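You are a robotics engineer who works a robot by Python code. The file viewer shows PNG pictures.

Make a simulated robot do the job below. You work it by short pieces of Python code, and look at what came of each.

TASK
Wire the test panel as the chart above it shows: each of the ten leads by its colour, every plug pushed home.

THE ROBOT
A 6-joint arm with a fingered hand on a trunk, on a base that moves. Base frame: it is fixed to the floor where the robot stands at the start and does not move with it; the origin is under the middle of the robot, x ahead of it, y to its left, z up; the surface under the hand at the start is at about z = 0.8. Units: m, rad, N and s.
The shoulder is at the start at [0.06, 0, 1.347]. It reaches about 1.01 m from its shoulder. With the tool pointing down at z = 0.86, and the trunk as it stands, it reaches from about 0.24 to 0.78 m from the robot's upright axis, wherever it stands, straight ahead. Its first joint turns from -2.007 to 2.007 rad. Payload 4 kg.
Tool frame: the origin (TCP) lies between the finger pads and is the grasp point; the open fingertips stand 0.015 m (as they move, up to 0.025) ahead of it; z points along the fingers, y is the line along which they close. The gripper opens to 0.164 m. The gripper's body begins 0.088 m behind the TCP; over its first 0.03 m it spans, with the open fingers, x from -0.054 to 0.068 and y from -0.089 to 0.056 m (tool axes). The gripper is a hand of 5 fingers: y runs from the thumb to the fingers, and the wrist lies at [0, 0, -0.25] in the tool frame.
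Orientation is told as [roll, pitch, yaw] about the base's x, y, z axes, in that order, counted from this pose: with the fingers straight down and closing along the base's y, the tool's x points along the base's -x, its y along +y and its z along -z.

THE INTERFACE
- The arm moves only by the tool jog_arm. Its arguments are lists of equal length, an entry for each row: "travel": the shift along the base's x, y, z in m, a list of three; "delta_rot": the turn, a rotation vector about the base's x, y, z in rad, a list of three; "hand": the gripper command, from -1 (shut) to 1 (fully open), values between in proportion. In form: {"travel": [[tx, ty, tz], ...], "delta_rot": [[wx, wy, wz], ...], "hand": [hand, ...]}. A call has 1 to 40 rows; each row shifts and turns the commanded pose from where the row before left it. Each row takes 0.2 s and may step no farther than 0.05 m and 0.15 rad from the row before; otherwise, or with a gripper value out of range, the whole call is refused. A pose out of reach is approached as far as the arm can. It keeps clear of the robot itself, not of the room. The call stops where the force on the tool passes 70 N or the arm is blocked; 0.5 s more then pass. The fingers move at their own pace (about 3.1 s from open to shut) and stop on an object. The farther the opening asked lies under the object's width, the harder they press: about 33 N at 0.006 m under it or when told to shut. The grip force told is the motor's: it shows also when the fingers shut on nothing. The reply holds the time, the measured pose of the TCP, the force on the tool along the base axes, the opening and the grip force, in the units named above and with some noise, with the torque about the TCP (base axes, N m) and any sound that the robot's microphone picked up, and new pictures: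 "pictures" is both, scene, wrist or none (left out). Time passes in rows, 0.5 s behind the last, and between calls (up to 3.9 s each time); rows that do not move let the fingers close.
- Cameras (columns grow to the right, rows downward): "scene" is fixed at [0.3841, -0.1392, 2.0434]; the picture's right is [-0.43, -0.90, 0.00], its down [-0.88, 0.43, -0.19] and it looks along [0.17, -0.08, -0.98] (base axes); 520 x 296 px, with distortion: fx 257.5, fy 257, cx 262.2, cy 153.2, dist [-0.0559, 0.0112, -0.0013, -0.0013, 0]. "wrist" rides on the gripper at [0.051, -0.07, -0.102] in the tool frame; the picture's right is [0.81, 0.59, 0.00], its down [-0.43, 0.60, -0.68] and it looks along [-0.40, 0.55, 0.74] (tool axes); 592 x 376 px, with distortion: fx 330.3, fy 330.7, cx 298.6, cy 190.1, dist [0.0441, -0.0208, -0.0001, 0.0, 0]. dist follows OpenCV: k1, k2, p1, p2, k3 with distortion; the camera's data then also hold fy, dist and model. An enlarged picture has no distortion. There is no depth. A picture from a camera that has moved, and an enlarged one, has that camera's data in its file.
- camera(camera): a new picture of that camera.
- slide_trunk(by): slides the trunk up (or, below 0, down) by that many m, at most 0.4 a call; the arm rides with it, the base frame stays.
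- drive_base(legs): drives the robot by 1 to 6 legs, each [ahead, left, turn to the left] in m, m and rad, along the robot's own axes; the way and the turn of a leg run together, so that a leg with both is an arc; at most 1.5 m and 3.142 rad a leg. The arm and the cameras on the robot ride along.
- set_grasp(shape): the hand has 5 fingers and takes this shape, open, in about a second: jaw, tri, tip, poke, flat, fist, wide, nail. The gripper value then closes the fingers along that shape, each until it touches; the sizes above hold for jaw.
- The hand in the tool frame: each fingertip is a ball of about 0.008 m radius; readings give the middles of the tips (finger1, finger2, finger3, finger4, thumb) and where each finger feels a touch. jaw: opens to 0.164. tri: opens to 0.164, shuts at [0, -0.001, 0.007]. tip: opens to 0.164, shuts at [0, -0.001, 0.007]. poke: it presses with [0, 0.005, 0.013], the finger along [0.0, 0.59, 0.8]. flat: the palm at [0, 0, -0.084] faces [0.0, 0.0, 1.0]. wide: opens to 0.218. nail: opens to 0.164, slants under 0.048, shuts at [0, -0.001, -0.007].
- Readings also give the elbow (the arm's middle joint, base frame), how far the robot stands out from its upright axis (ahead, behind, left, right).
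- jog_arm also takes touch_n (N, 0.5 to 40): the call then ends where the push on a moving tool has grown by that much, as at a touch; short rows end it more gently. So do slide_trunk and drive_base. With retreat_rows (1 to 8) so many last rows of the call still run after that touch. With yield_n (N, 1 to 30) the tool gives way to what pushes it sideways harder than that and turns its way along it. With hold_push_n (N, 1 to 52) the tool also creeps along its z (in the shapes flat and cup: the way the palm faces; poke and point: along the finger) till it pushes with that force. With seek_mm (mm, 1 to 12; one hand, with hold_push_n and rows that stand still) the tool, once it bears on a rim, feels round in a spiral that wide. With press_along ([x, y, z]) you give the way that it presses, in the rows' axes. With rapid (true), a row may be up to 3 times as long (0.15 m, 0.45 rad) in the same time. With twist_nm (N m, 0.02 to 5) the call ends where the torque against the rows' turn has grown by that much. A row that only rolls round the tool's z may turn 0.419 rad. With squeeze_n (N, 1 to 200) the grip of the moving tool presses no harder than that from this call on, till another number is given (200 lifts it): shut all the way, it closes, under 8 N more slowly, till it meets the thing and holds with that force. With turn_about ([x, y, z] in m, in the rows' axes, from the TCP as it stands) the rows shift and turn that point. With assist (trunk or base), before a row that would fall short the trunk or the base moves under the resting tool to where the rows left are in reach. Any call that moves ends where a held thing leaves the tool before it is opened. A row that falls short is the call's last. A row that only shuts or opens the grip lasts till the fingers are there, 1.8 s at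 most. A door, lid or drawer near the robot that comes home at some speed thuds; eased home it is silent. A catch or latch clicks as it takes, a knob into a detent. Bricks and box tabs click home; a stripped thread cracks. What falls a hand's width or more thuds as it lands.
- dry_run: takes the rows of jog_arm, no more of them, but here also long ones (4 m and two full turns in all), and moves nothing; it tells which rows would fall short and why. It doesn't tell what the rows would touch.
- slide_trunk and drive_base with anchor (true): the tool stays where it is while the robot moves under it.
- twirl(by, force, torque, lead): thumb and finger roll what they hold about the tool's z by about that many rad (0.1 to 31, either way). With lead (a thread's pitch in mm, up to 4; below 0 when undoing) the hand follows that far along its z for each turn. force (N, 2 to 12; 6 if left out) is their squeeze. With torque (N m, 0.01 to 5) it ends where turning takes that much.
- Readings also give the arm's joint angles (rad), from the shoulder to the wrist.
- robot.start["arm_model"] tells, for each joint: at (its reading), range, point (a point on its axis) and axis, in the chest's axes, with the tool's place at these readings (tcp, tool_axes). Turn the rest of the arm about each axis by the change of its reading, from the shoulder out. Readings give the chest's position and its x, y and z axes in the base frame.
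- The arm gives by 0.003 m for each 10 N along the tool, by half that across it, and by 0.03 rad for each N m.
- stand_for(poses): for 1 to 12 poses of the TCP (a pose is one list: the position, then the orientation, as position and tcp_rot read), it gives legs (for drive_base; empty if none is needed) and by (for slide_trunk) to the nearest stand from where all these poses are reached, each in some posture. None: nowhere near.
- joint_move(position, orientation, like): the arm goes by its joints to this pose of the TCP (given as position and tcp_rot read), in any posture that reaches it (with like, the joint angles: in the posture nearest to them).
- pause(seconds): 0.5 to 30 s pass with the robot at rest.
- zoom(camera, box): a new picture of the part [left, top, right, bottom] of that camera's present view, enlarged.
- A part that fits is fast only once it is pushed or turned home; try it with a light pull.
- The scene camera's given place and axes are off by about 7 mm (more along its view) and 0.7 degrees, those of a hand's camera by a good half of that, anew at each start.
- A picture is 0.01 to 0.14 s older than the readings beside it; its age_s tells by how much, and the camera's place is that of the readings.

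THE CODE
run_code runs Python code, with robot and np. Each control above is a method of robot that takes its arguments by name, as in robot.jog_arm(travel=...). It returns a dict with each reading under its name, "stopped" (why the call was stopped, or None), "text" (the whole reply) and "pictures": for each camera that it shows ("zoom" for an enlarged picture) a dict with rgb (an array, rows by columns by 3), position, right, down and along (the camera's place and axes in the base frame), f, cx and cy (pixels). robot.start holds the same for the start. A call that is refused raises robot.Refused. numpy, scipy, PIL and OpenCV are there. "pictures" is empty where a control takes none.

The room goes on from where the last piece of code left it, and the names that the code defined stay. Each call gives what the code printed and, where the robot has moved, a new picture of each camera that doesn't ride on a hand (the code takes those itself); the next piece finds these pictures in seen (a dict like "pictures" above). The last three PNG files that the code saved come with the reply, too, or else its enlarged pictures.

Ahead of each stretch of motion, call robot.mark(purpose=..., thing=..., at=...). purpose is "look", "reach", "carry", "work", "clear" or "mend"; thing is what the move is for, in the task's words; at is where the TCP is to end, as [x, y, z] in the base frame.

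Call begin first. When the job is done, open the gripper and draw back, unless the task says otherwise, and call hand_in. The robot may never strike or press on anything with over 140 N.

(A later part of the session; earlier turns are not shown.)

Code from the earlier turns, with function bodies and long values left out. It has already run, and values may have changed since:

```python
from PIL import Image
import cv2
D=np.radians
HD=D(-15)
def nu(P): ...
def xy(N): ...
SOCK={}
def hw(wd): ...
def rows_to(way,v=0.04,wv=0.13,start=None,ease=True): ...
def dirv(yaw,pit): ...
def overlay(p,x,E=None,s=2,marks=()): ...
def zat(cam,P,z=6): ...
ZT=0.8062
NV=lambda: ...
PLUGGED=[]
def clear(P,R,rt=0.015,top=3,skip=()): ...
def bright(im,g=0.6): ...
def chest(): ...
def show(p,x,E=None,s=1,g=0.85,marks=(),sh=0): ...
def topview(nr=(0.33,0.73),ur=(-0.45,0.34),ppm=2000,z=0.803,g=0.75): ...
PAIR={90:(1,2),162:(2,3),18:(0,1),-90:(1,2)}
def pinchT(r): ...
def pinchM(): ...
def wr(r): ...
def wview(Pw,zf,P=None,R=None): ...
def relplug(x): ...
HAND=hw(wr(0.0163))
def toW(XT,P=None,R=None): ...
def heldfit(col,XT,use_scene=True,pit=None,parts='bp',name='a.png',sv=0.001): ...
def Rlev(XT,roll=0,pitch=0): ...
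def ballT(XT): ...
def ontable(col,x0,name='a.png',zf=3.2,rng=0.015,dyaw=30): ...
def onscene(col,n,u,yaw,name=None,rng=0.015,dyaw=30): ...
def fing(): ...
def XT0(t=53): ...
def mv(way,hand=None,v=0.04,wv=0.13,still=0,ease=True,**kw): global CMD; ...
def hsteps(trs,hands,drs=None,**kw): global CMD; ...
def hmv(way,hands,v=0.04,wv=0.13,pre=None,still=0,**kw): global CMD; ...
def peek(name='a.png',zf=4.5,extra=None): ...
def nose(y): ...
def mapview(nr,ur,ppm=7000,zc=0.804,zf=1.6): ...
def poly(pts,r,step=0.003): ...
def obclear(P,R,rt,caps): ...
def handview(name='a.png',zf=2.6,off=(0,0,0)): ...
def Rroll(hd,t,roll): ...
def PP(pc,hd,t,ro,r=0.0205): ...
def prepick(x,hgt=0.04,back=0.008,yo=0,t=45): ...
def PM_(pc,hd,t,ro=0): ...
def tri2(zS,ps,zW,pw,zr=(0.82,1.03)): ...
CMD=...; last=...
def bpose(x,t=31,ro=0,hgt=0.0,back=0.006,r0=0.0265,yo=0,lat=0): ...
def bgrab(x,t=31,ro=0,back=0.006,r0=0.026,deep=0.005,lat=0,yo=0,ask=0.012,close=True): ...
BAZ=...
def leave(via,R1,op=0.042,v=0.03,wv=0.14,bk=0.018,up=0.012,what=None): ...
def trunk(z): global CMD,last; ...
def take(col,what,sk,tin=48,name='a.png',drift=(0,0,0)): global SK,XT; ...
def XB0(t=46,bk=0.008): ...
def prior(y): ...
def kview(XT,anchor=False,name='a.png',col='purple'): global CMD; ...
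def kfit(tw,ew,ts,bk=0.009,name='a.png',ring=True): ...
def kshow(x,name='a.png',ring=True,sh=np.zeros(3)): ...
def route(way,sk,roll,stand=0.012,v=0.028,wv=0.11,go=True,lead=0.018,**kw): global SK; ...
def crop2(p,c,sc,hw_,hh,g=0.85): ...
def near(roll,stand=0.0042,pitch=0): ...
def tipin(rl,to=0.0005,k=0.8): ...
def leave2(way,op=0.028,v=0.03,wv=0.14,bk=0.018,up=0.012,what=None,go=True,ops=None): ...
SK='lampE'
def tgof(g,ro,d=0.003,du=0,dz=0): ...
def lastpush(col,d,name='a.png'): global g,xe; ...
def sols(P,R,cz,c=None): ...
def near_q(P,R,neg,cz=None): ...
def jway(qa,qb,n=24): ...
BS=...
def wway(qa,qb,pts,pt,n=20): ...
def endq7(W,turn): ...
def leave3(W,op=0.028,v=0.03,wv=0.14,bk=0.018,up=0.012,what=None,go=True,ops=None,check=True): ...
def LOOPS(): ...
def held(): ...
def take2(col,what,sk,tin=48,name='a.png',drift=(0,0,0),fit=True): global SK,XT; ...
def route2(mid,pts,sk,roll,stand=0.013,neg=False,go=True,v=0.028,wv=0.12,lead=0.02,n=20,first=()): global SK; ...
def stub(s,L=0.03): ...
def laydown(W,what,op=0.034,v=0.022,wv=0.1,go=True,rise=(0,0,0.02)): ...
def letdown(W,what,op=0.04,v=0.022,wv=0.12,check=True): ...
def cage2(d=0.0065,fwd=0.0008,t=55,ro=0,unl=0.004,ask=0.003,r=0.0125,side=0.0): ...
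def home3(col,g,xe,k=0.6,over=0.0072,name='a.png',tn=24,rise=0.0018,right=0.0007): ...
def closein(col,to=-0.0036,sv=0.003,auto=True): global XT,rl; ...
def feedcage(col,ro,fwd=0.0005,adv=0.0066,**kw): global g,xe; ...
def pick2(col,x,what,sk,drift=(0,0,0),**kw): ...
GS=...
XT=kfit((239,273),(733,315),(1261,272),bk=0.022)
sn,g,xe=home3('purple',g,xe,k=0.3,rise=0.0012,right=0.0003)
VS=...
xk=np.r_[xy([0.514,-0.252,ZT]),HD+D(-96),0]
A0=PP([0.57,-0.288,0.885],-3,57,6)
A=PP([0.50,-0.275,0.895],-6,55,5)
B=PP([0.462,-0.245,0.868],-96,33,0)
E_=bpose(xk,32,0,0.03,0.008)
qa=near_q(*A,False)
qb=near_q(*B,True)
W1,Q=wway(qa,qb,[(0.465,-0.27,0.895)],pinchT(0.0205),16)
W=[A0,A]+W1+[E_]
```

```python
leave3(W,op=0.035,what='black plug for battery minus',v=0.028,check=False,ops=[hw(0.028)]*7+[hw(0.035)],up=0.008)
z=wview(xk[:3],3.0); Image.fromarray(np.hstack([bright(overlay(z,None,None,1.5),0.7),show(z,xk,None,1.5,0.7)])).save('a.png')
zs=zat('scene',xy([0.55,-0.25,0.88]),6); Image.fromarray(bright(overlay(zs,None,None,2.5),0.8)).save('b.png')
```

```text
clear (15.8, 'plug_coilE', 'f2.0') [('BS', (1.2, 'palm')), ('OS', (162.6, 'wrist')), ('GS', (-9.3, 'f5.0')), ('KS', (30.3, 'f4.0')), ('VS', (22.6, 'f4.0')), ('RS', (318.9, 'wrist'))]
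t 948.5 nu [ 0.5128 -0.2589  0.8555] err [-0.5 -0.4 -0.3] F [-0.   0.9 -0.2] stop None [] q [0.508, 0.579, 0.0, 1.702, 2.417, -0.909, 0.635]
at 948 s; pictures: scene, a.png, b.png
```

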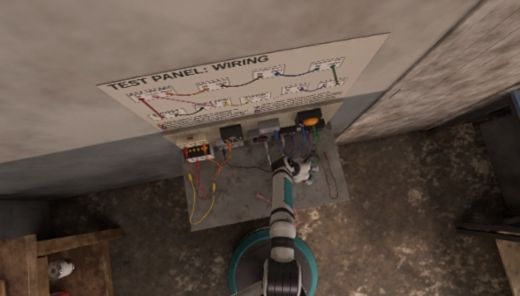

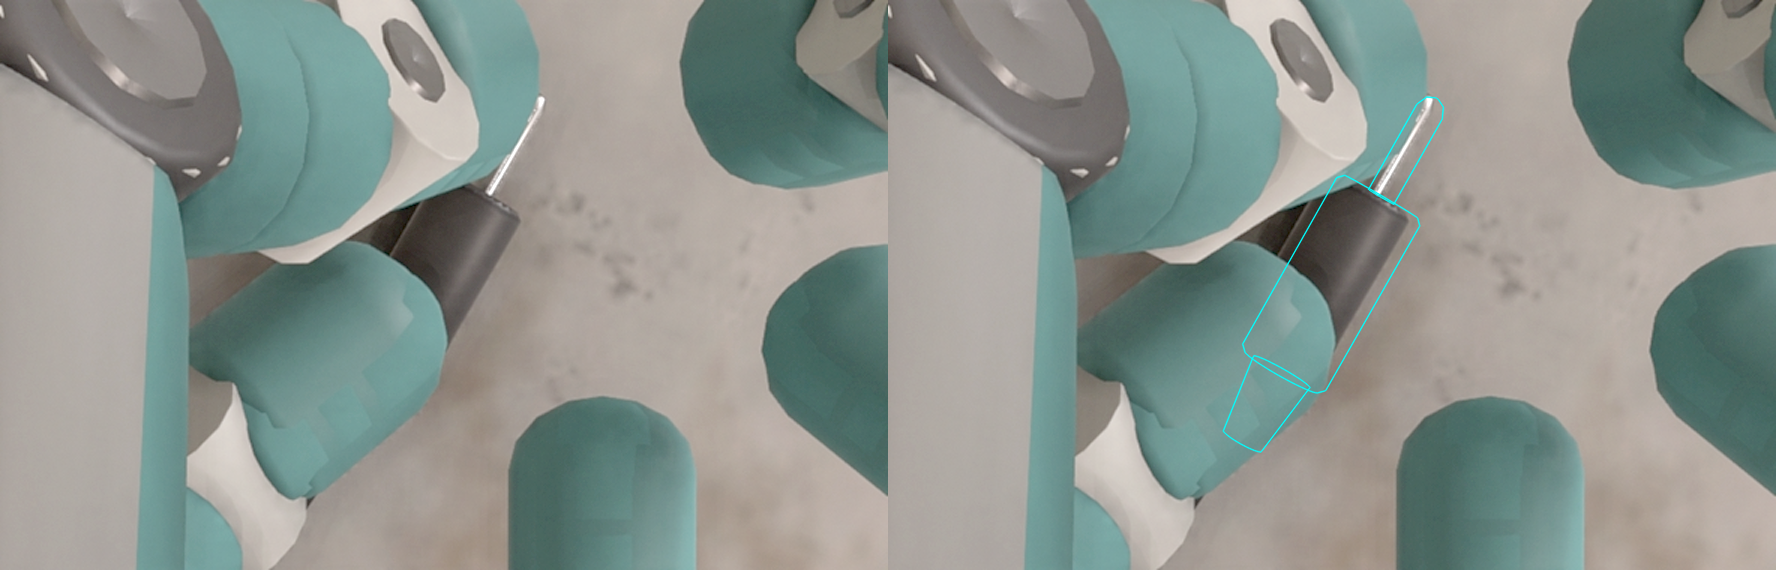

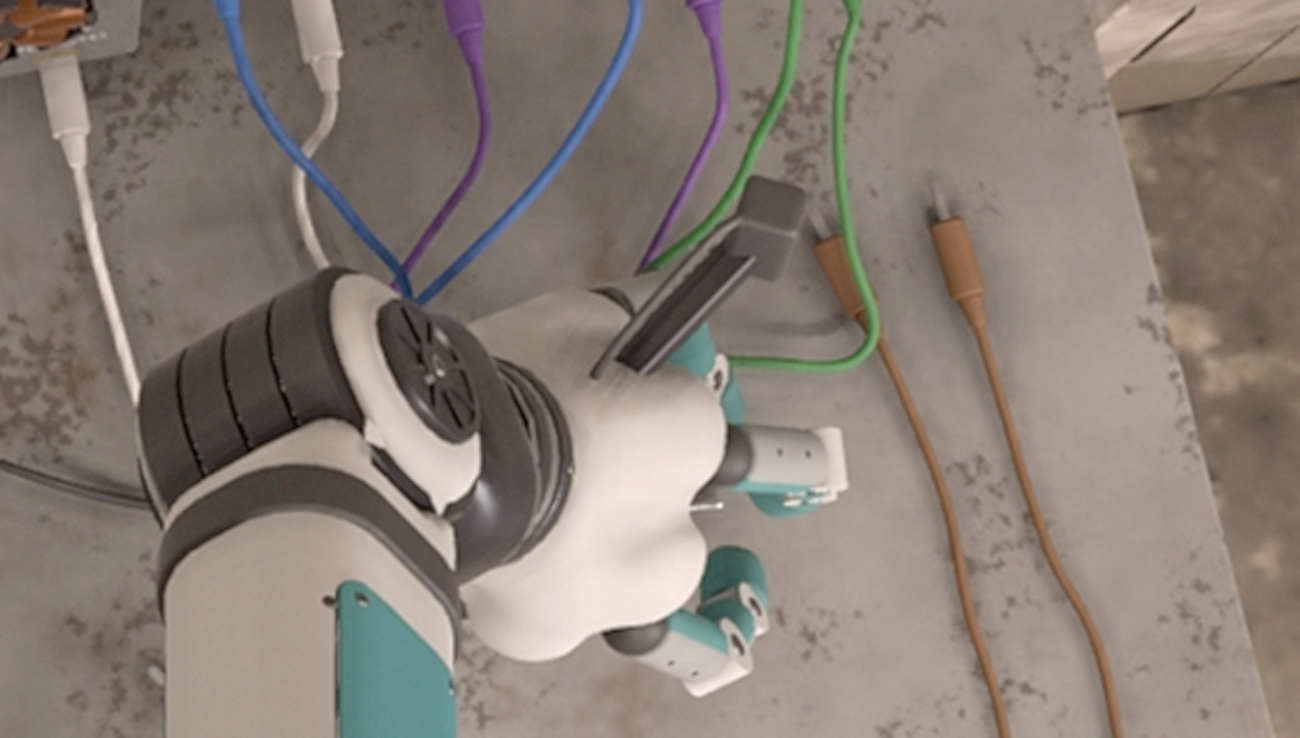

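```python
xk,_=ontable('black',np.r_[xy([0.5157,-0.2518,ZT]),HD+D(-96.5),0],'a.png',rng=0)
w=robot.camera(camera='wrist')['pictures']['wrist']['rgb']; Image.fromarray(bright(cv2.resize(w,None,fx=2,fy=2,interpolation=cv2.INTER_CUBIC),0.8)).save('c.png')
```

```text
black nu [ 0.5157 -0.252   0.8065] d [ 0.  -0.2  0.3] yaw -97.2 pitch -1.6 [23] 0.22 [0.2 0.1 0.4 0.9 1.6]
at 948 s; pictures: a.png, c.png
```

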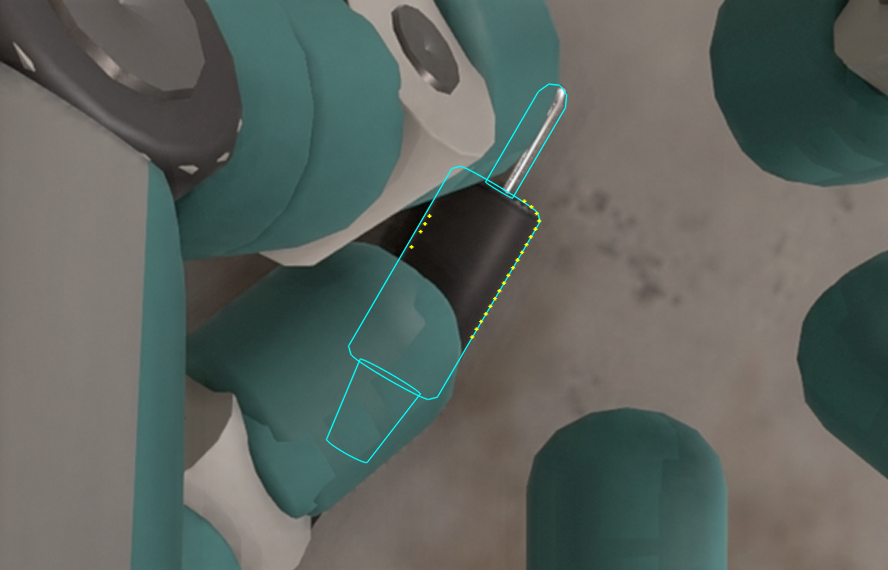

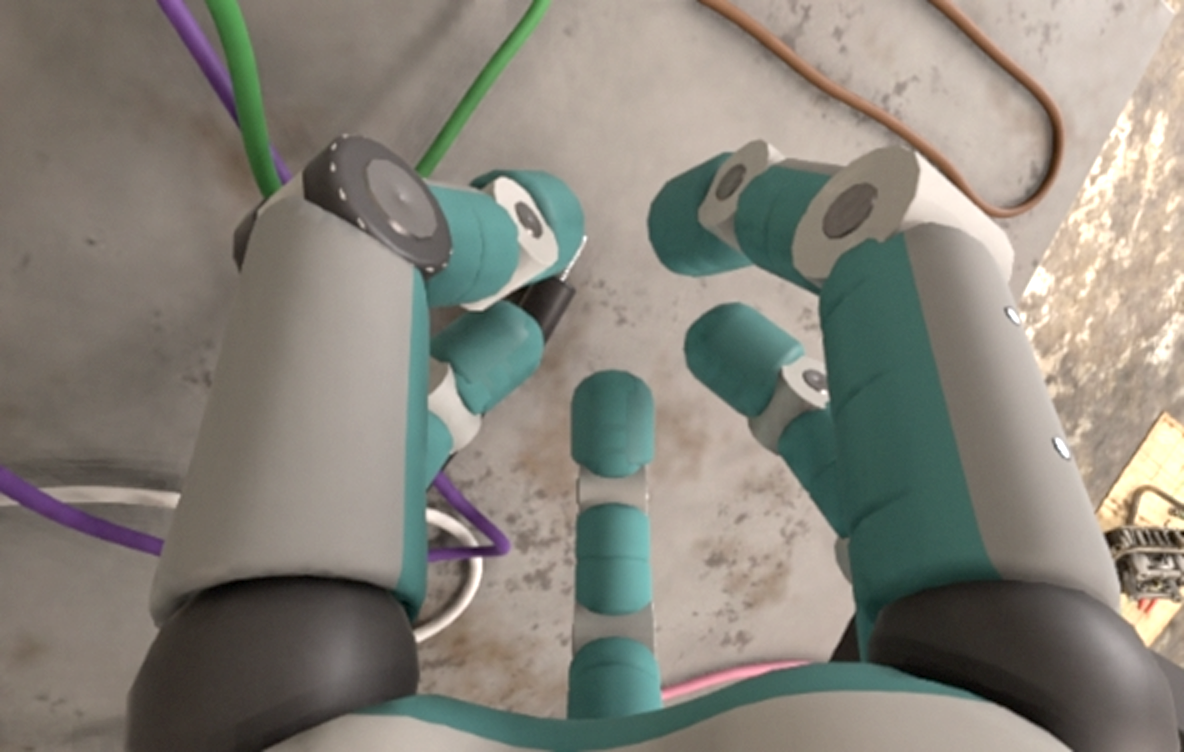

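```python
ok=bgrab(xk,t=31,back=0.006,r0=0.0255); print(ok,last['joint angles'])
if ok:
    W=[PM_([0.513,-0.25,0.8175],-97,31),PM_([0.478,-0.243,0.822],-103,32),PM_([0.445,-0.231,0.819],-110,33),PM_([0.441,-0.229,0.809],-110,33)]
    ok=laydown(W,'black plug, out from under the white and purple leads',v=0.016,wv=0.1)
handview('a.png',zf=1.6); Image.fromarray(topview()).save('b.png')
```

```text
t 950.5 nu [ 0.5149 -0.2599  0.823 ] F [-0.1  0.6  4.4] stop None []
r [25.1 25.9 23.7 22.8 24.8] z [6.6 6.9 6.2 5.9 6.4] pair gap 28.2 w 0.035 g 0.1 touch(fwd,left,up) 3:[  3.7 -10.8  -8.1] 4:[ 5.7 10.7 -8.1]
rel [-4.8 -0.3  1.8]
t 951.5 nu [ 0.5144 -0.2607  0.8203] F [-0.1  0.7  2. ] stop None []
r [10.8 10.9 15.7 13.7 12.5] z [3.3 2.6 5.1 5.3 4.2] pair gap 22.8 w 0.0184 g 8.1 touch(fwd,left,up) 3:[-0.  -6.1  1.3] 4:[0.5 8.4 0.2]
True [0.515, 0.649, 0.0, 1.684, 2.414, -0.871, 0.67]
clear (61.8, 'plug_flaO', 'wrist') [('BS', (-7.5, 'palm')), ('OS', (156.4, 'wrist')), ('GS', (-10.6, 'f5.2')), ('KS', (7.7, 'f4.0')), ('VS', (3.2, 'f4.1')), ('RS', (298.1, 'wrist'))]
t 954.4 nu [ 0.4421 -0.2344  0.8186] F [-0.  -0.3  1.9] stop None []
r [ 9.7  9.3 15.1 12.6 12.2] z [4.6 3.4 4.6 5.4 4.6] pair gap 22.1 w 0.016 g 8.0 touch(fwd,left,up) 3:[ 1.4 -7.1 -0.3] 4:[1.9 8.2 0.3]
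at 960 s; pictures: scene, a.png, b.png
```

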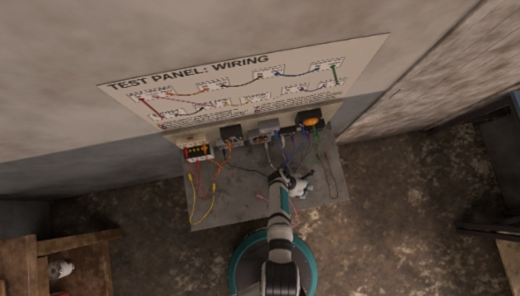

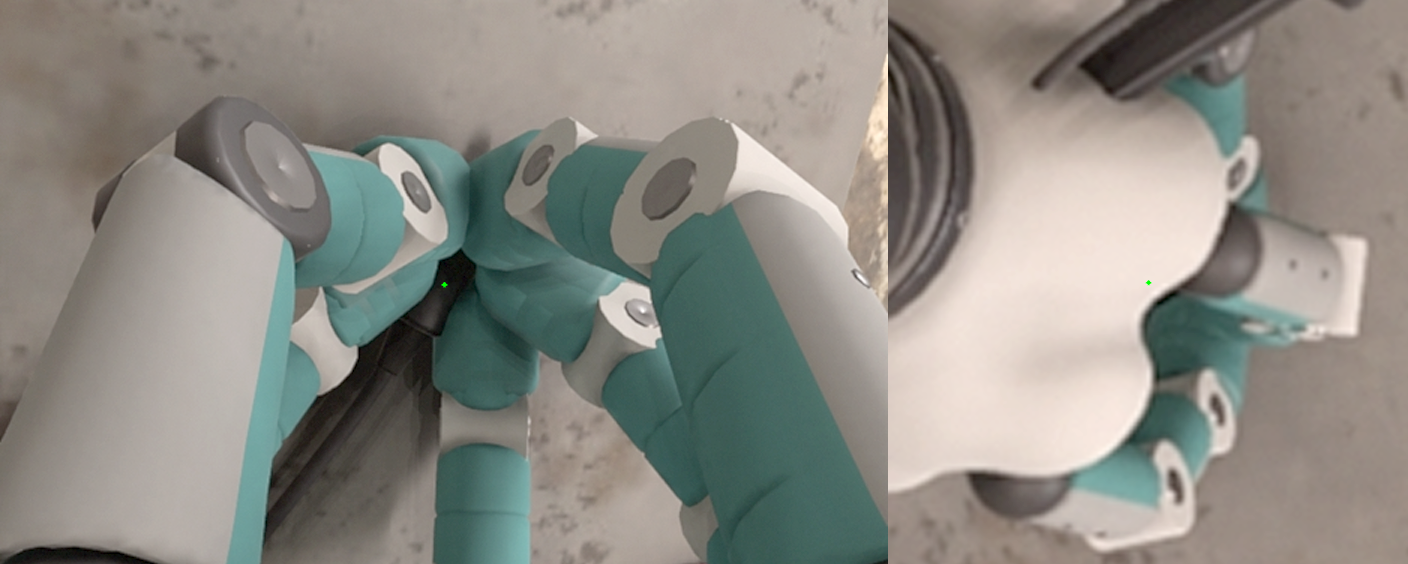

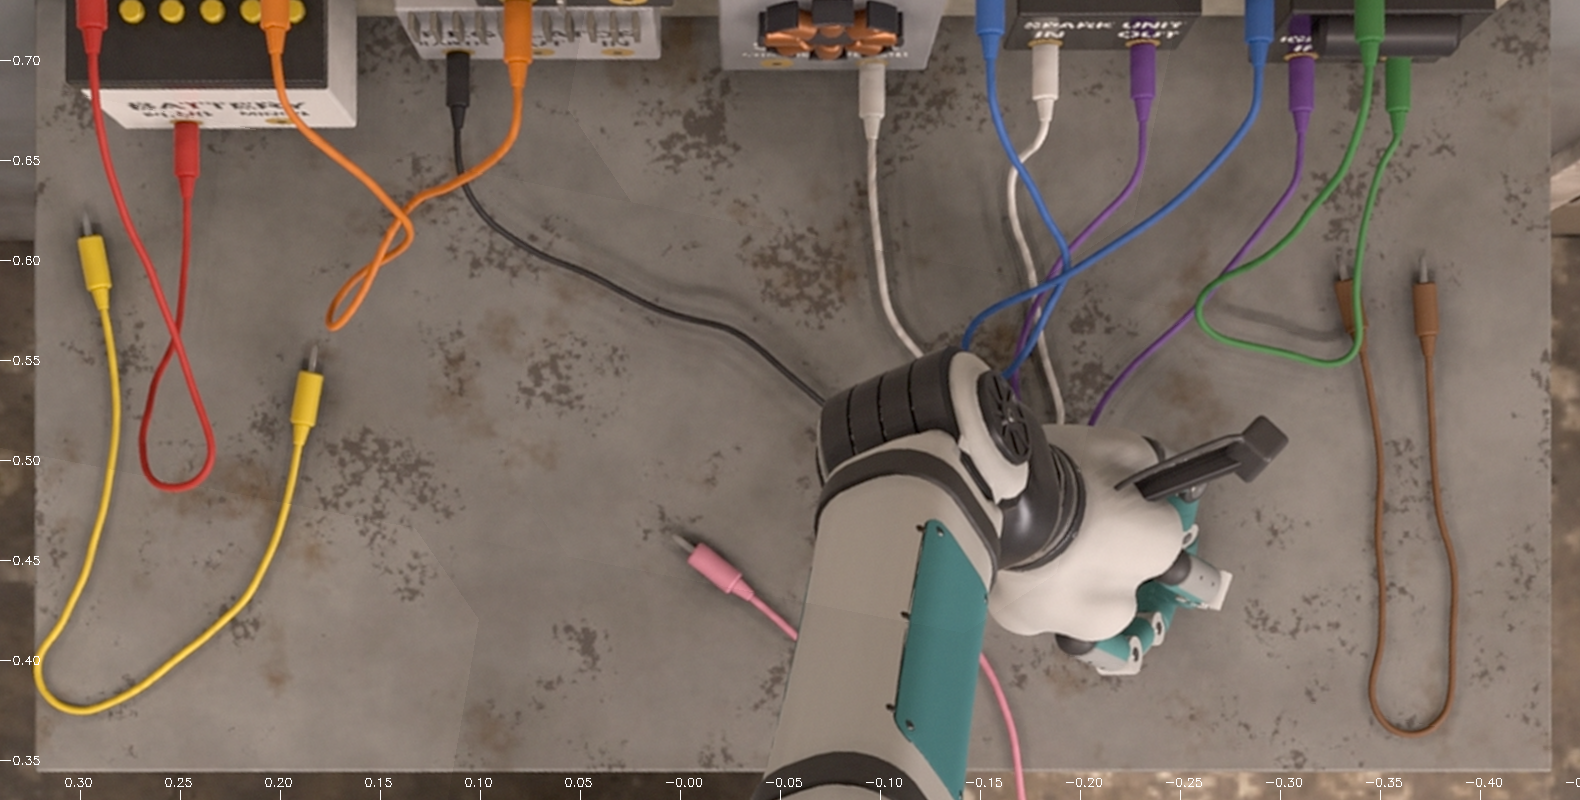

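```python
def backover(col,n,u,yaw,what,nr=None,ur=None):
    x0=np.r_[xy([n,u,ZT]),HD+D(yaw),0]; P,R=prepick(x0,0.021,0.002,0,43)
    pre=[(np.array([0,0,0.0021]),hw(0.024)),(np.array([0,0,0.003]),hw(0.028)),(np.array([0,0,0.007]),hw(0.03))]
    robot.mark(purpose='reach',thing=what,at=P.tolist()); hmv([(P,R)],[hw(0.03)],v=0.012,wv=0.1,pre=pre,still=1)
    x,_=ontable(col,x0,'a.png',zf=2.4,rng=0.008,dyaw=20)
    Image.fromarray(mapview(nr or (n-0.06,n+0.06),ur or (u-0.06,u+0.06))).save('b.png'); return x
xk=backover('black',0.4405,-0.2305,-114,'black plug for battery minus',(0.39,0.53),(-0.27,-0.12))
```

```text
t 962.0 nu [ 0.4454 -0.2155  0.8442] err [-1.2  1.2 -0.3] F [-0.3  0.3  0.2] stop None [] q [0.391, 0.599, 0.0, 1.798, 2.339, -1.147, 1.084]
black nu [ 0.4455 -0.2256  0.8064] d [5.  4.9 0.2] yaw -111.5 pitch -0.8 [28] 0.14 [0.2 0.1 0.4 0.7 1.7]
at 962 s; pictures: scene, a.png, b.png
```

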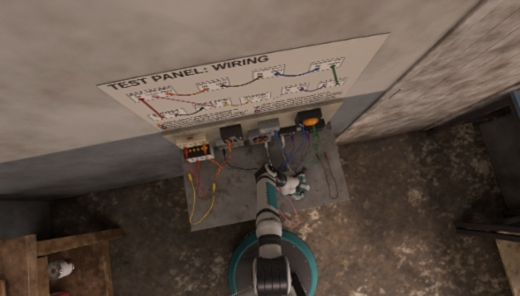

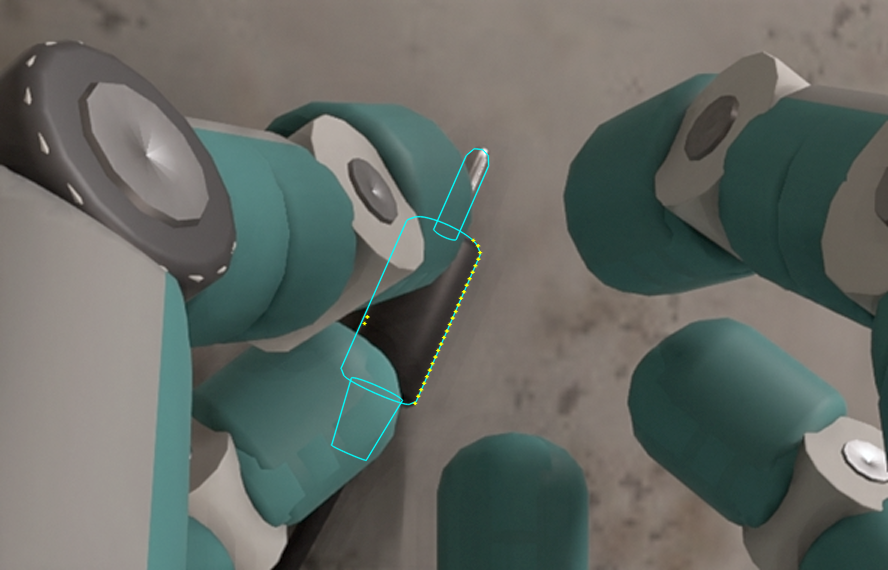

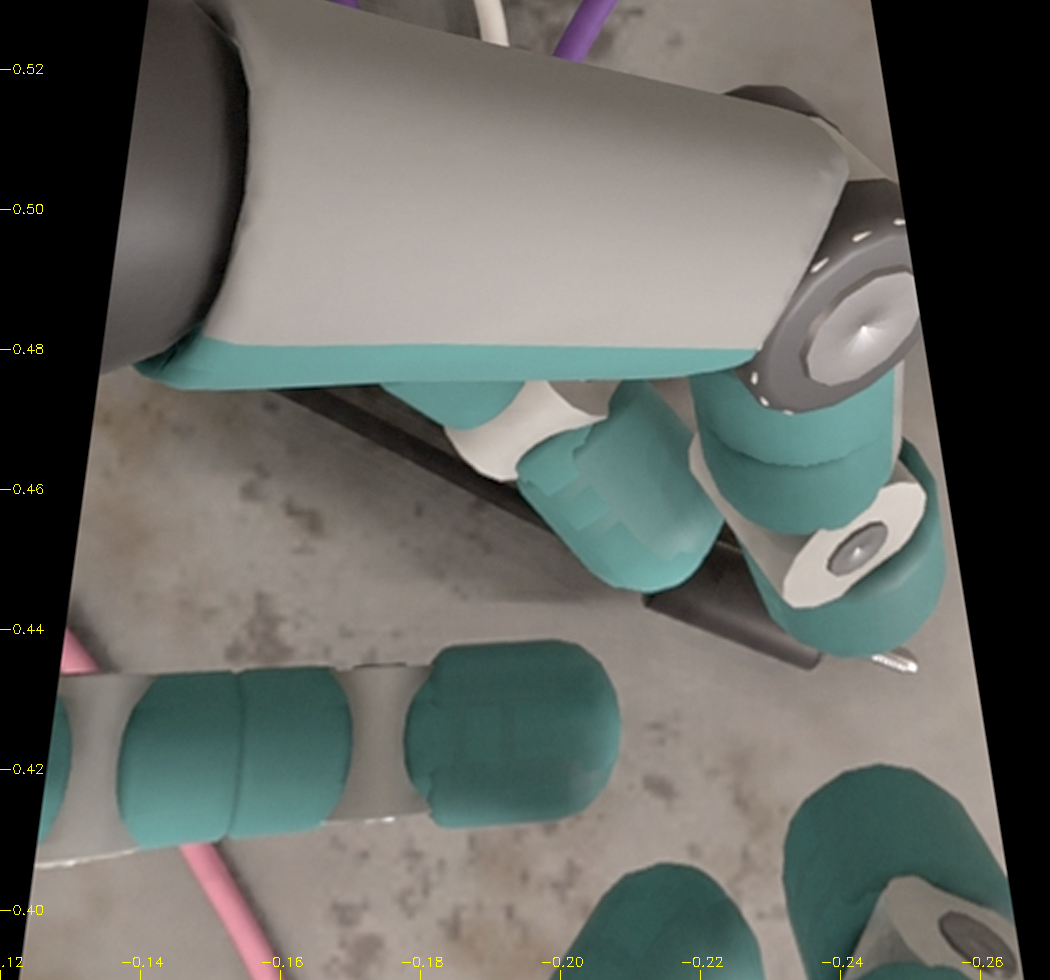

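```python
ok,x2=pick2('black',xk,'black plug to battery minus','bat-',drift=(-0.004,0.004,0),back=0.0202)
```

```text
t 964.1 nu [ 0.451  -0.2121  0.8205] F [-0.6  2.5 13.2] stop None []
r [21.9 21.2 17.5 16.9 20.8] z [6.2 6.1 5.2 5.  6.4] pair gap 24.1 w 0.0262 g 0.1 touch(fwd,left,up) 3:[ -1.7 -11.2  -8.9] 4:[-2.2 11.1 -9. ]
black nu [ 0.4458 -0.2249  0.8063] d [ 0.3  0.7 -0.1] yaw -113.0 pitch -0.5 [29] 0.53 [0.2 0.1 0.4 0.8 1.7]
rel [-19.3  -0.7   2.1] Fz 13.2
1 [ 6.3  0.3 24.6] z 830.8
2 [ -5.  -20.4  13.5] z 819.9
3 [-19.1 -12.7   1.7] z 808.2
4 [-19.6  11.4   2.1] z 808.6
5 [-5.9 20.  13.3] z 819.7
t 965.2 nu [ 0.4512 -0.2124  0.8165] F [1.5 3.1 8.8] stop None []
r [ 9.6 12.2 10.   9.8 12.6] z [3.4 6.6 4.8 4.5 7.1] pair gap 15.2 w 0.0086 g 8.6 touch(fwd,left,up) 3:[ 2.2 -5.3 -0.5]
t 967.0 nu [ 0.4458 -0.2094  0.8329] F [-0.1  0.5 -0.2] stop None []
r [ 9.  11.9 13.5 12.5 11.3] z [7.4 9.2 7.1 6.5 9.7] pair gap 17.0 w 0.0009 g 0.1 touch(fwd,left,up) 3:[ 3.8 -4.2 -2.7]
NO HOLD
held: yaw -114.5 pitch -6.4 pinch [-19.4  -0.2   0.9] [31, 34] 0.91 [0.4 0.1 0.7 0.5 1. ] [-1. -0. -0.]
in-hand pitch 49.4
at 967 s; pictures: scene, b.png, a.png
```

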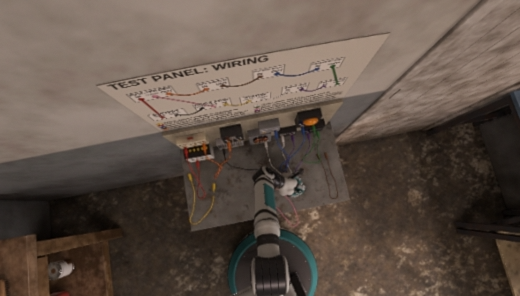

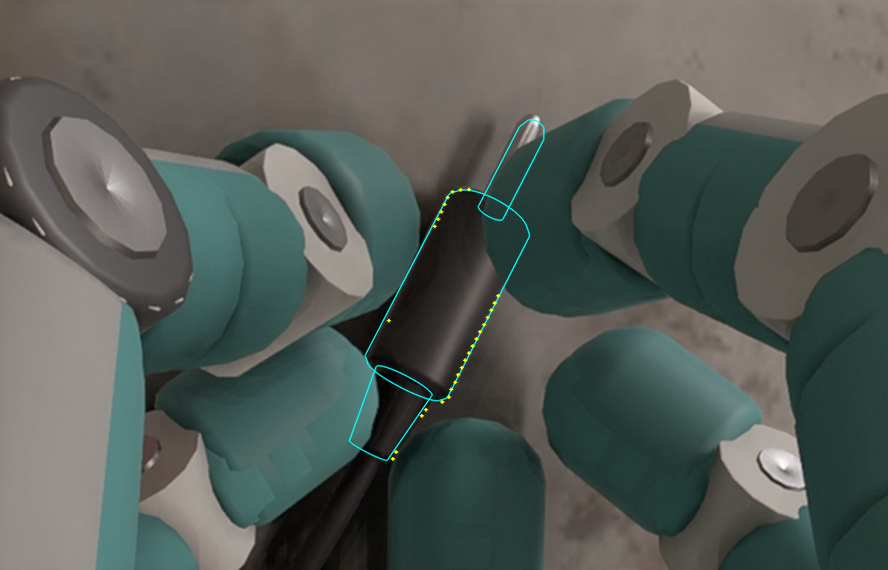

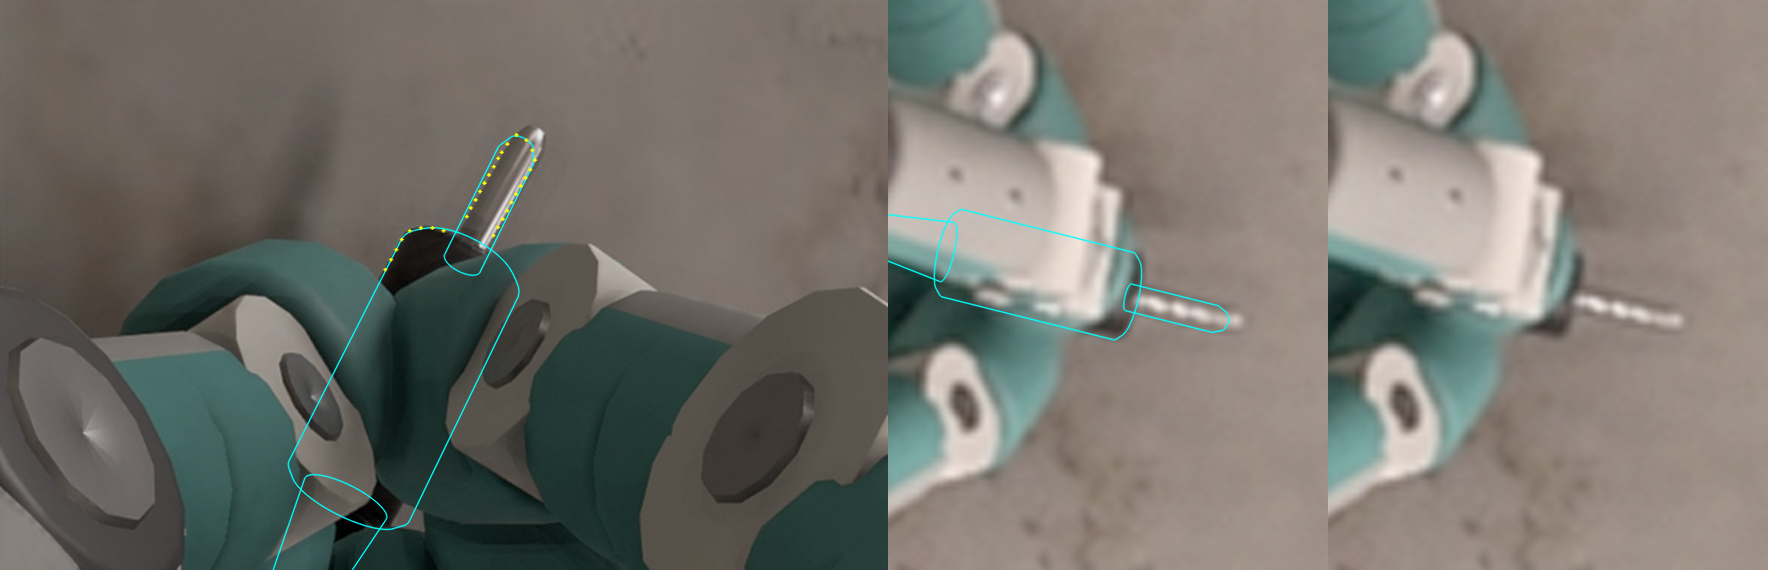

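```python
def take2(col,what,sk,tin=48,name='a.png',drift=(0,0,0),fit=True):
    global XT,SK
    hsteps([[0,0,-0.002],[0,0,0],[0,0,0]],[hw(0.0066)]*3,squeeze_n=8); fing()
    if last['grasp_force']<6: hsteps([[0,0,0]],[hw(0.003)],squeeze_n=8); fing()
    t=np.array(last['fingertips']); i,j=PAIR[BAZ]
    if np.linalg.norm(t[i]-t[j])<0.0140 or not held(): handview(name); return False
    SK=sk; robot.mark(purpose='carry',thing=what,at=(SOCK[sk]-NV()*0.05).tolist())
    d=xy(np.array(drift,float)); hsteps([[0,0,0.0021],[0,0,0.0022],[0,0,0.003],d*0.3+[0,0,0.004],d*0.4+[0,0,0.005],d*0.3+[0,0,0.003]],[hw(0.003)]*6,squeeze_n=8); fing(); ok=held()
    if fit: XT=heldfit(col,XT0(tin),True,name=name); print('in-hand pitch',round(np.degrees(np.arcsin(XT[5])),1))
    return ok
pm=nu(CMD[0]+CMD[1]@pinchM()); print(pm)
robot.mark(purpose='mend',thing='black plug for battery minus',at=(CMD[0]-[0,0,0.012]).tolist())
dz=pm[2]-0.8105
hsteps([[0,0,-dz*0.4],[0,0,-dz*0.4],[0,0,-dz*0.2],[0,0,0.0021],[0,0,0.004],[0,0,0.006]],[HAND,HAND,HAND,hw(0.02),hw(0.026),hw(0.028)]); fing()
xk,_=ontable('black',np.r_[toW(XT)[:2],ZT,HD+D(-114),0],'a.png',zf=2.4,rng=0.006,dyaw=12)
```

```text
[ 0.4462 -0.2067  0.8212]
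t 968.8 nu [ 0.4456 -0.2096  0.8343] F [-0.   0.2 -0.4] stop None []
r [20.1 20.  19.5 19.9 21.1] z [6.6 6.1 6.6 5.7 6.6] pair gap 22.8 w 0.0249 g 0.0 touch(fwd,left,up) 
black nu [ 0.4368 -0.2157  0.8066] d [-1.4  8.9  0.4] yaw -101.9 pitch -1.6 [16] 1.12 [0.2 0.1 0.4 1.  1.7]
at 969 s; pictures: scene, a.png
```

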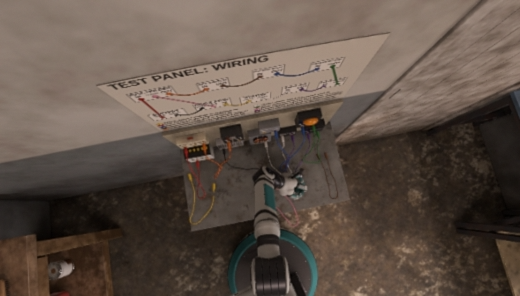

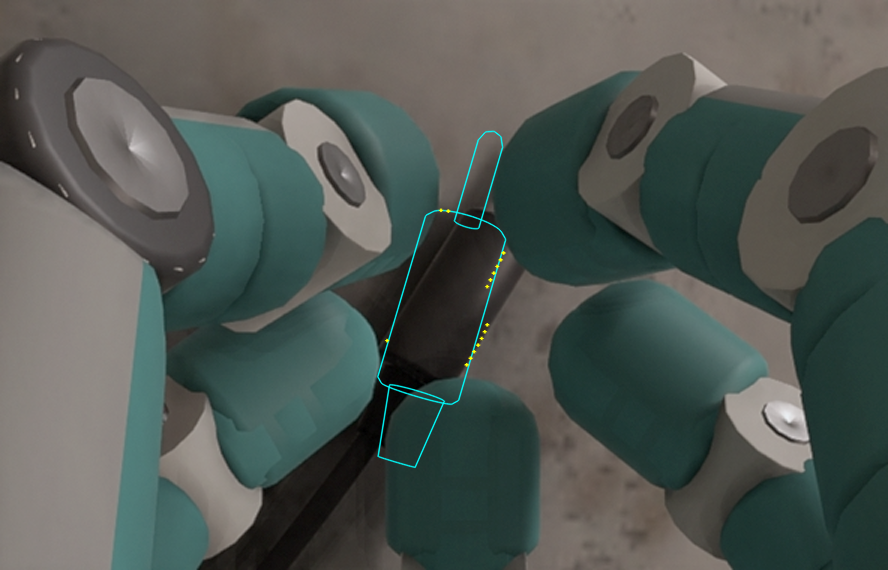

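```python
im=mapview((0.41,0.47),(-0.255,-0.185),12000,0.8065,2.4); Image.fromarray(bright(im,0.6)).save('a.png')
```

```text
at 969 s; pictures: a.png
```

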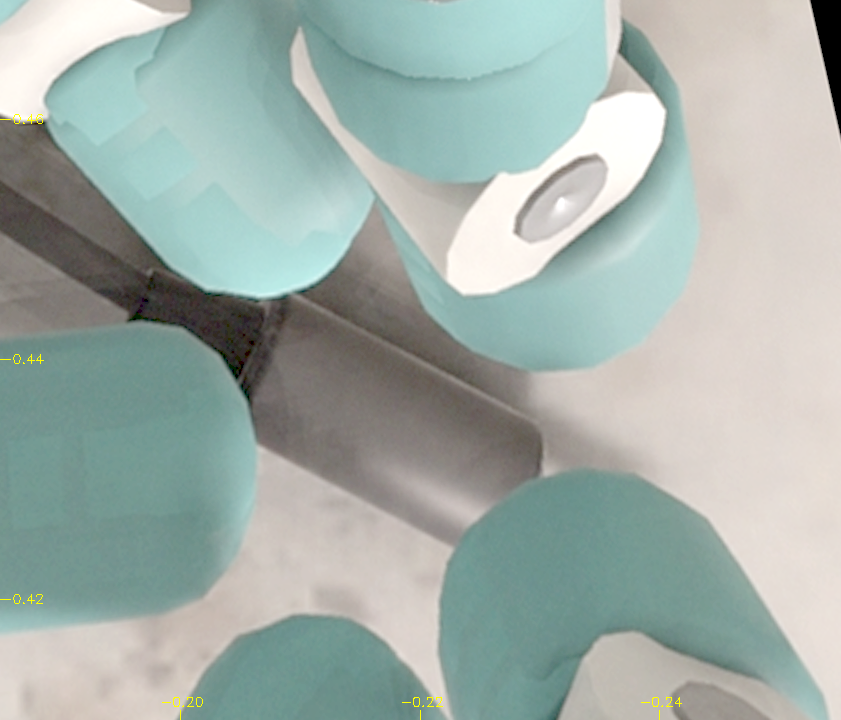

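```python
xk=np.r_[xy([0.4347,-0.217,0.8064]),HD+D(-118.5),0]
def down3(col,x,t=43,back=0.0204,r0=0.021,deep=0.0086,name='b.png'):
    a=dirv(x[3],0); R=Rroll(np.degrees(x[3]-HD),t,0); pp=x[:3]-a*back; pp[2]=0.8085; tcp=pp-R@pinchT(r0)
    W=[(tcp+[0,0,0.012],R),(tcp+[0,0,0.005],R)]
    tr,dr,ps=rows_to(W,0.007,0.07,start=CMD,ease=False); d=0.005+deep; tr+=[[0,0,-d*f] for f in (0.28,0.25,0.2,0.15,0.12)]; dr+=[[0,0,0]]*5
    hsteps(tr,[hw(wr(r0))]*len(tr),dr,touch_n=15); fing(); print('rel',relplug(x),'Fz',last['contact_force'][2])
    z=wview(x[:3],2.4); Image.fromarray(np.hstack([bright(overlay(z,None,None,1.5),0.5),show(z,x,None,1.5,0.5)])).save(name)
robot.mark(purpose='reach',thing='black plug for battery minus',at=xk[:3].tolist())
down3('black',xk,back=0.0207); print(last['joint angles'])
```

```text
t 971.0 nu [ 0.4416 -0.2044  0.8212] F [-0.9  2.7 11.9] stop None []
r [21.  20.1 18.  17.  21.1] z [6.6 7.2 4.7 4.4 6.6] pair gap 24.0 w 0.0259 g 0.1 touch(fwd,left,up) 3:[ -1.7 -12.   -9.3] 4:[-1.3 11.4 -8.4]
rel [-20.6  -0.9   2.7] Fz 11.9
[0.38, 0.661, 0.0, 1.766, 2.379, -1.169, 1.157]
at 971 s; pictures: scene, b.png
```

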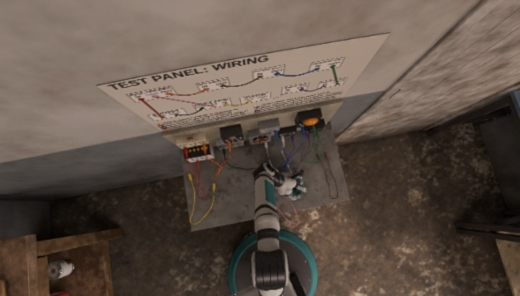

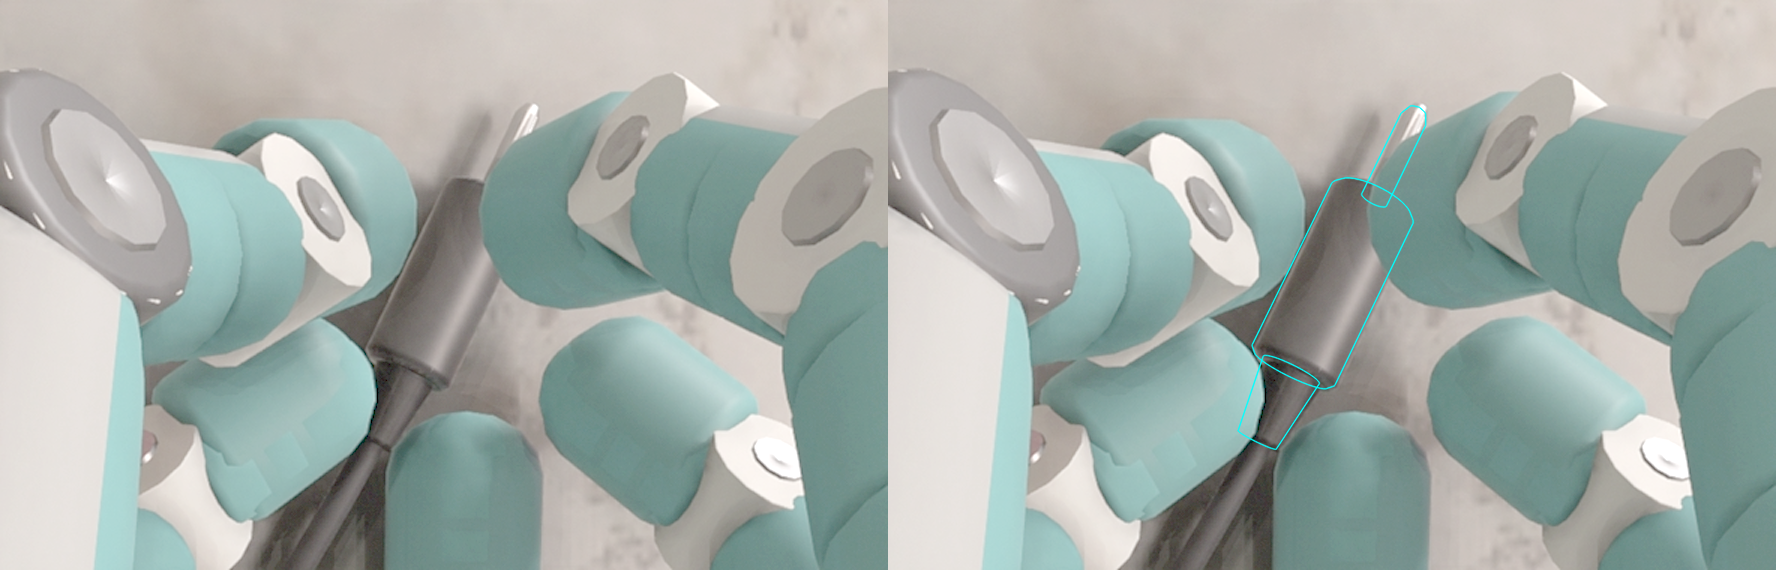

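```python
import inspect
ok=take2('black','black plug to battery minus','bat-',drift=(-0.004,0.004,0)); print(ok)
Image.fromarray(topview()).save('b.png')
```

```text
t 972.1 nu [ 0.4419 -0.2051  0.8165] F [1.3 2.4 7.4] stop None []
r [ 9.8 12.6 10.9 10.9 12.1] z [3.8 6.  5.  5.7 5.1] pair gap 16.4 w 0.0102 g 8.5 touch(fwd,left,up) 3:[ 3.1 -4.9  0.2]
t 973.9 nu [ 0.4361 -0.2021  0.8341] F [ 0.  -0.9  0.2] stop None []
r [ 9.8 11.  10.9 10.9 10.9] z [3.8 5.8 5.  5.7 6.6] pair gap 16.4 w 0.0082 g 8.1 touch(fwd,left,up) 3:[ 2.4 -4.8 -0.7]
held: yaw -118.3 pitch -3.6 pinch [-19.3   0.    0.9] [37, 41] 0.69 [0.4 0.1 0.7 0.4 0.8] [-1.1 -0.  -0. ]
in-hand pitch 46.7
True
at 980 s; pictures: scene, a.png, b.png
```

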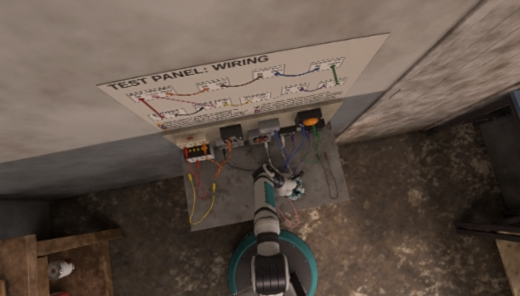

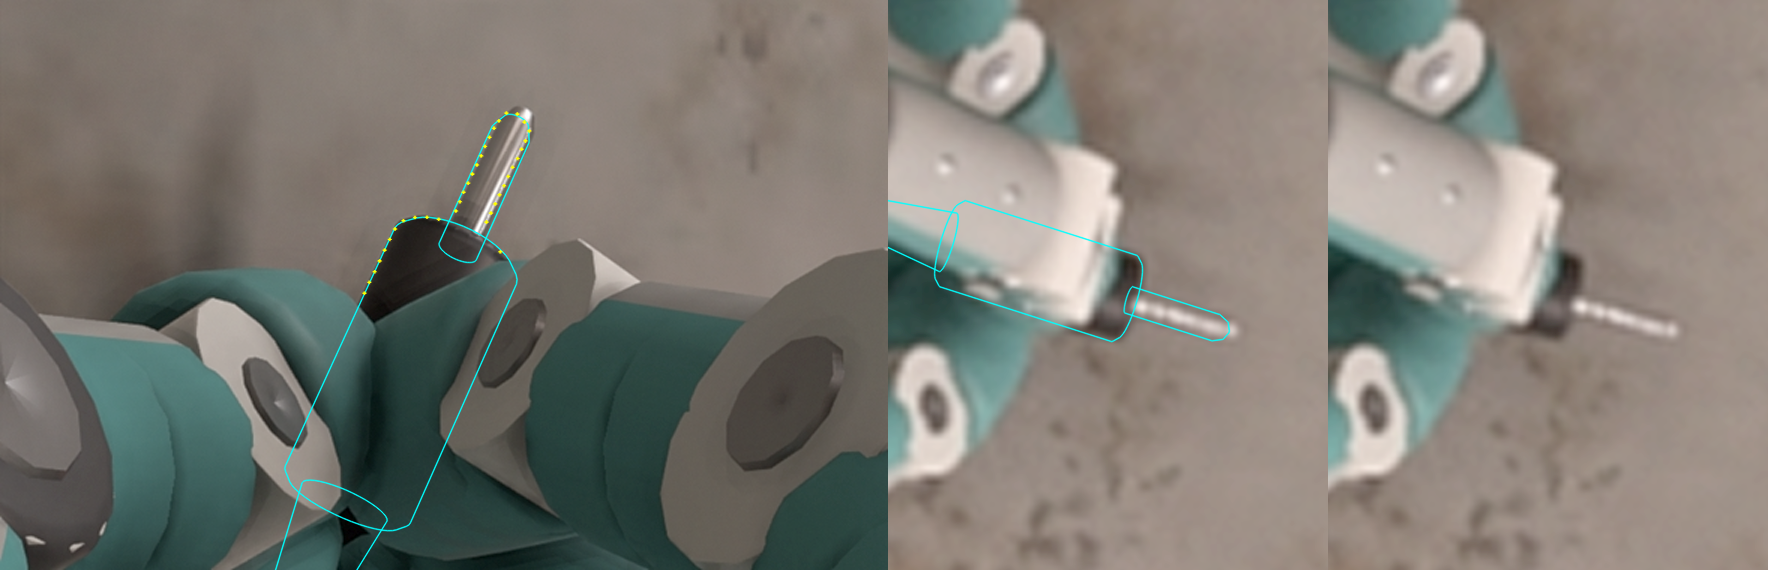

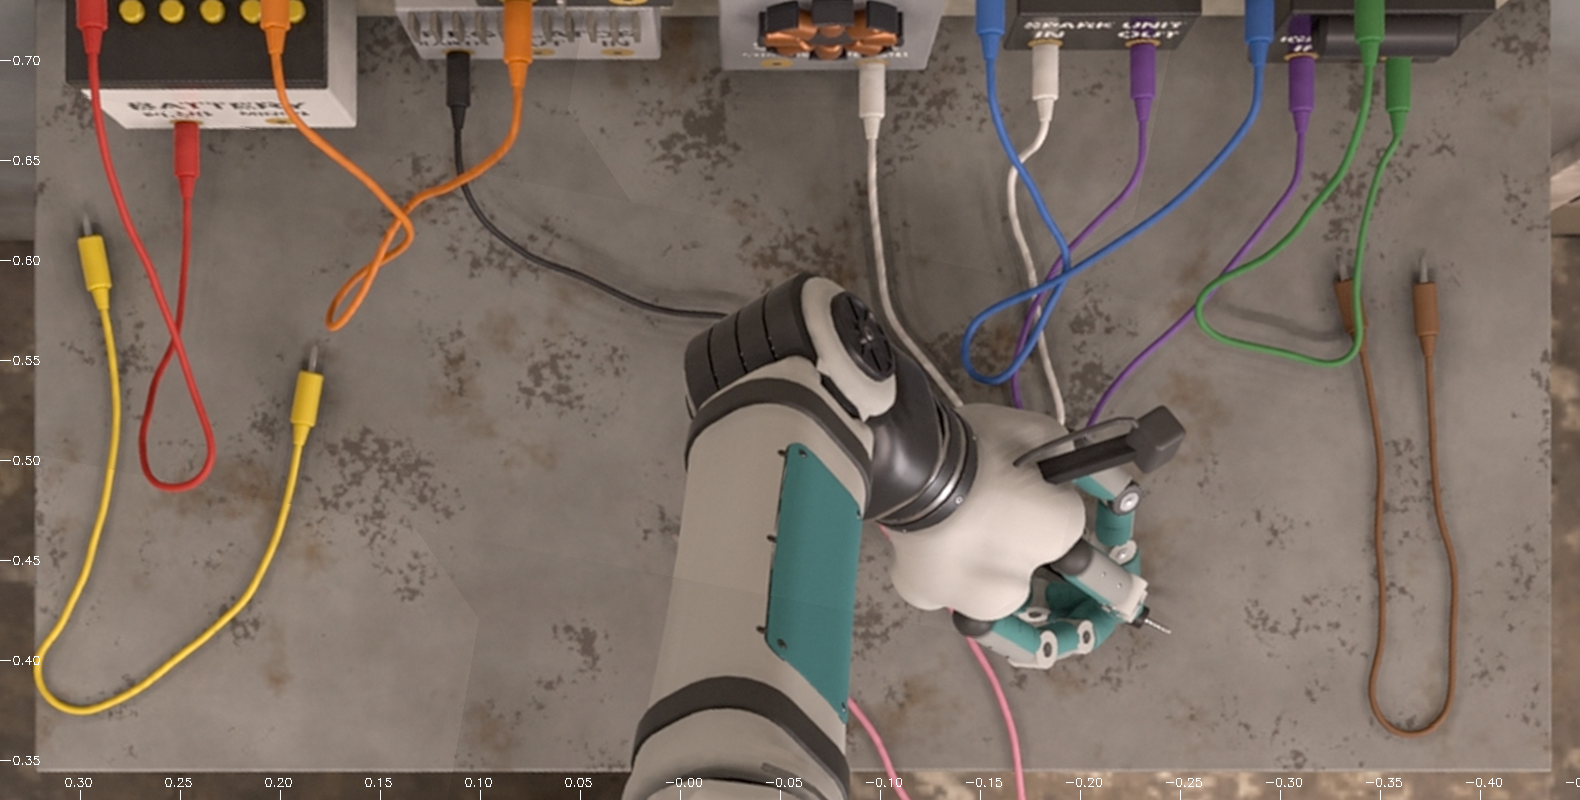

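```python
for ro in (0,10,15,20,25,30):
    Ri=Rlev(XT,D(ro),0); P=SOCK['bat-']-NV()*0.013-Ri@ballT(XT)
    print(ro,[np.round(q,2) for q in sols(P,Ri,chest()[2])],clear(P,Ri,0.015,2),[(k,obclear(P,Ri,0.015,S)) for k,S in LOOPS().items() if k in('OS','RS')])
print(last['joint angles'])
```

```text
0 [array([-0.13,  0.48,  0.  ,  2.02, -2.  ,  0.31, -2.11]), array([-0.13,  0.48,  0.  ,  2.02,  1.14, -0.31,  1.04])] [(15.9, 'plug_bat+', 'f5.0'), (30.6, 'bat', 'f1.1')] [('OS', (-9.8, 'f2.2')), ('RS', (-11.1, 'f5.2'))]
10 [array([-0.07,  0.46,  0.  ,  2.05, -2.59,  0.23, -1.45]), array([-0.07,  0.46,  0.  ,  2.05,  0.55, -0.23,  1.7 ])] [(19.5, 'plug_bat+', 'f5.0'), (28.3, 'table', 'f3.1')] [('OS', (-8.9, 'f2.2')), ('RS', (2.6, 'f5.2'))]
15 [array([-0.04,  0.46,  0.  ,  2.07, -2.97,  0.24, -1.04]), array([-0.04,  0.46,  0.  ,  2.07,  0.17, -0.24,  2.11])] [(21.2, 'plug_bat+', 'f5.0'), (26.8, 'table', 'f3.1')] [('OS', (-3.7, 'f2.2')), ('RS', (9.0, 'f5.2'))]
20 [array([-0.01,  0.47,  0.  ,  2.08,  3.  ,  0.28, -0.69]), array([-0.01,  0.47,  0.  ,  2.08, -0.14, -0.28,  2.45])] [(22.9, 'plug_bat+', 'f5.0'), (25.3, 'table', 'f3.1')] [('OS', (1.8, 'f2.2')), ('RS', (12.5, 'f4.2'))]
25 [array([ 0.02,  0.47,  0.  ,  2.09,  2.78,  0.34, -0.44]), array([ 0.02,  0.47,  0.  ,  2.09, -0.36, -0.34,  2.7 ])] [(23.9, 'table', 'f3.1'), (24.1, 'plug_bat+', 'f5.0')] [('OS', (7.2, 'f2.2')), ('RS', (16.0, 'f4.2'))]
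30 [array([ 0.06,  0.48,  0.  ,  2.1 ,  2.64,  0.41, -0.26]), array([ 0.06,  0.48,  0.  ,  2.1 , -0.5 , -0.41,  2.88])] [(22.5, 'table', 'f3.1'), (25.5, 'plug_bat+', 'f5.0')] [('OS', (0.4, 'f1.2')), ('RS', (19.7, 'f4.2'))]
[0.375, 0.621, 0.0, 1.791, 2.384, -1.183, 1.15]
at 980 s; pictures: none, as the robot has not moved
```

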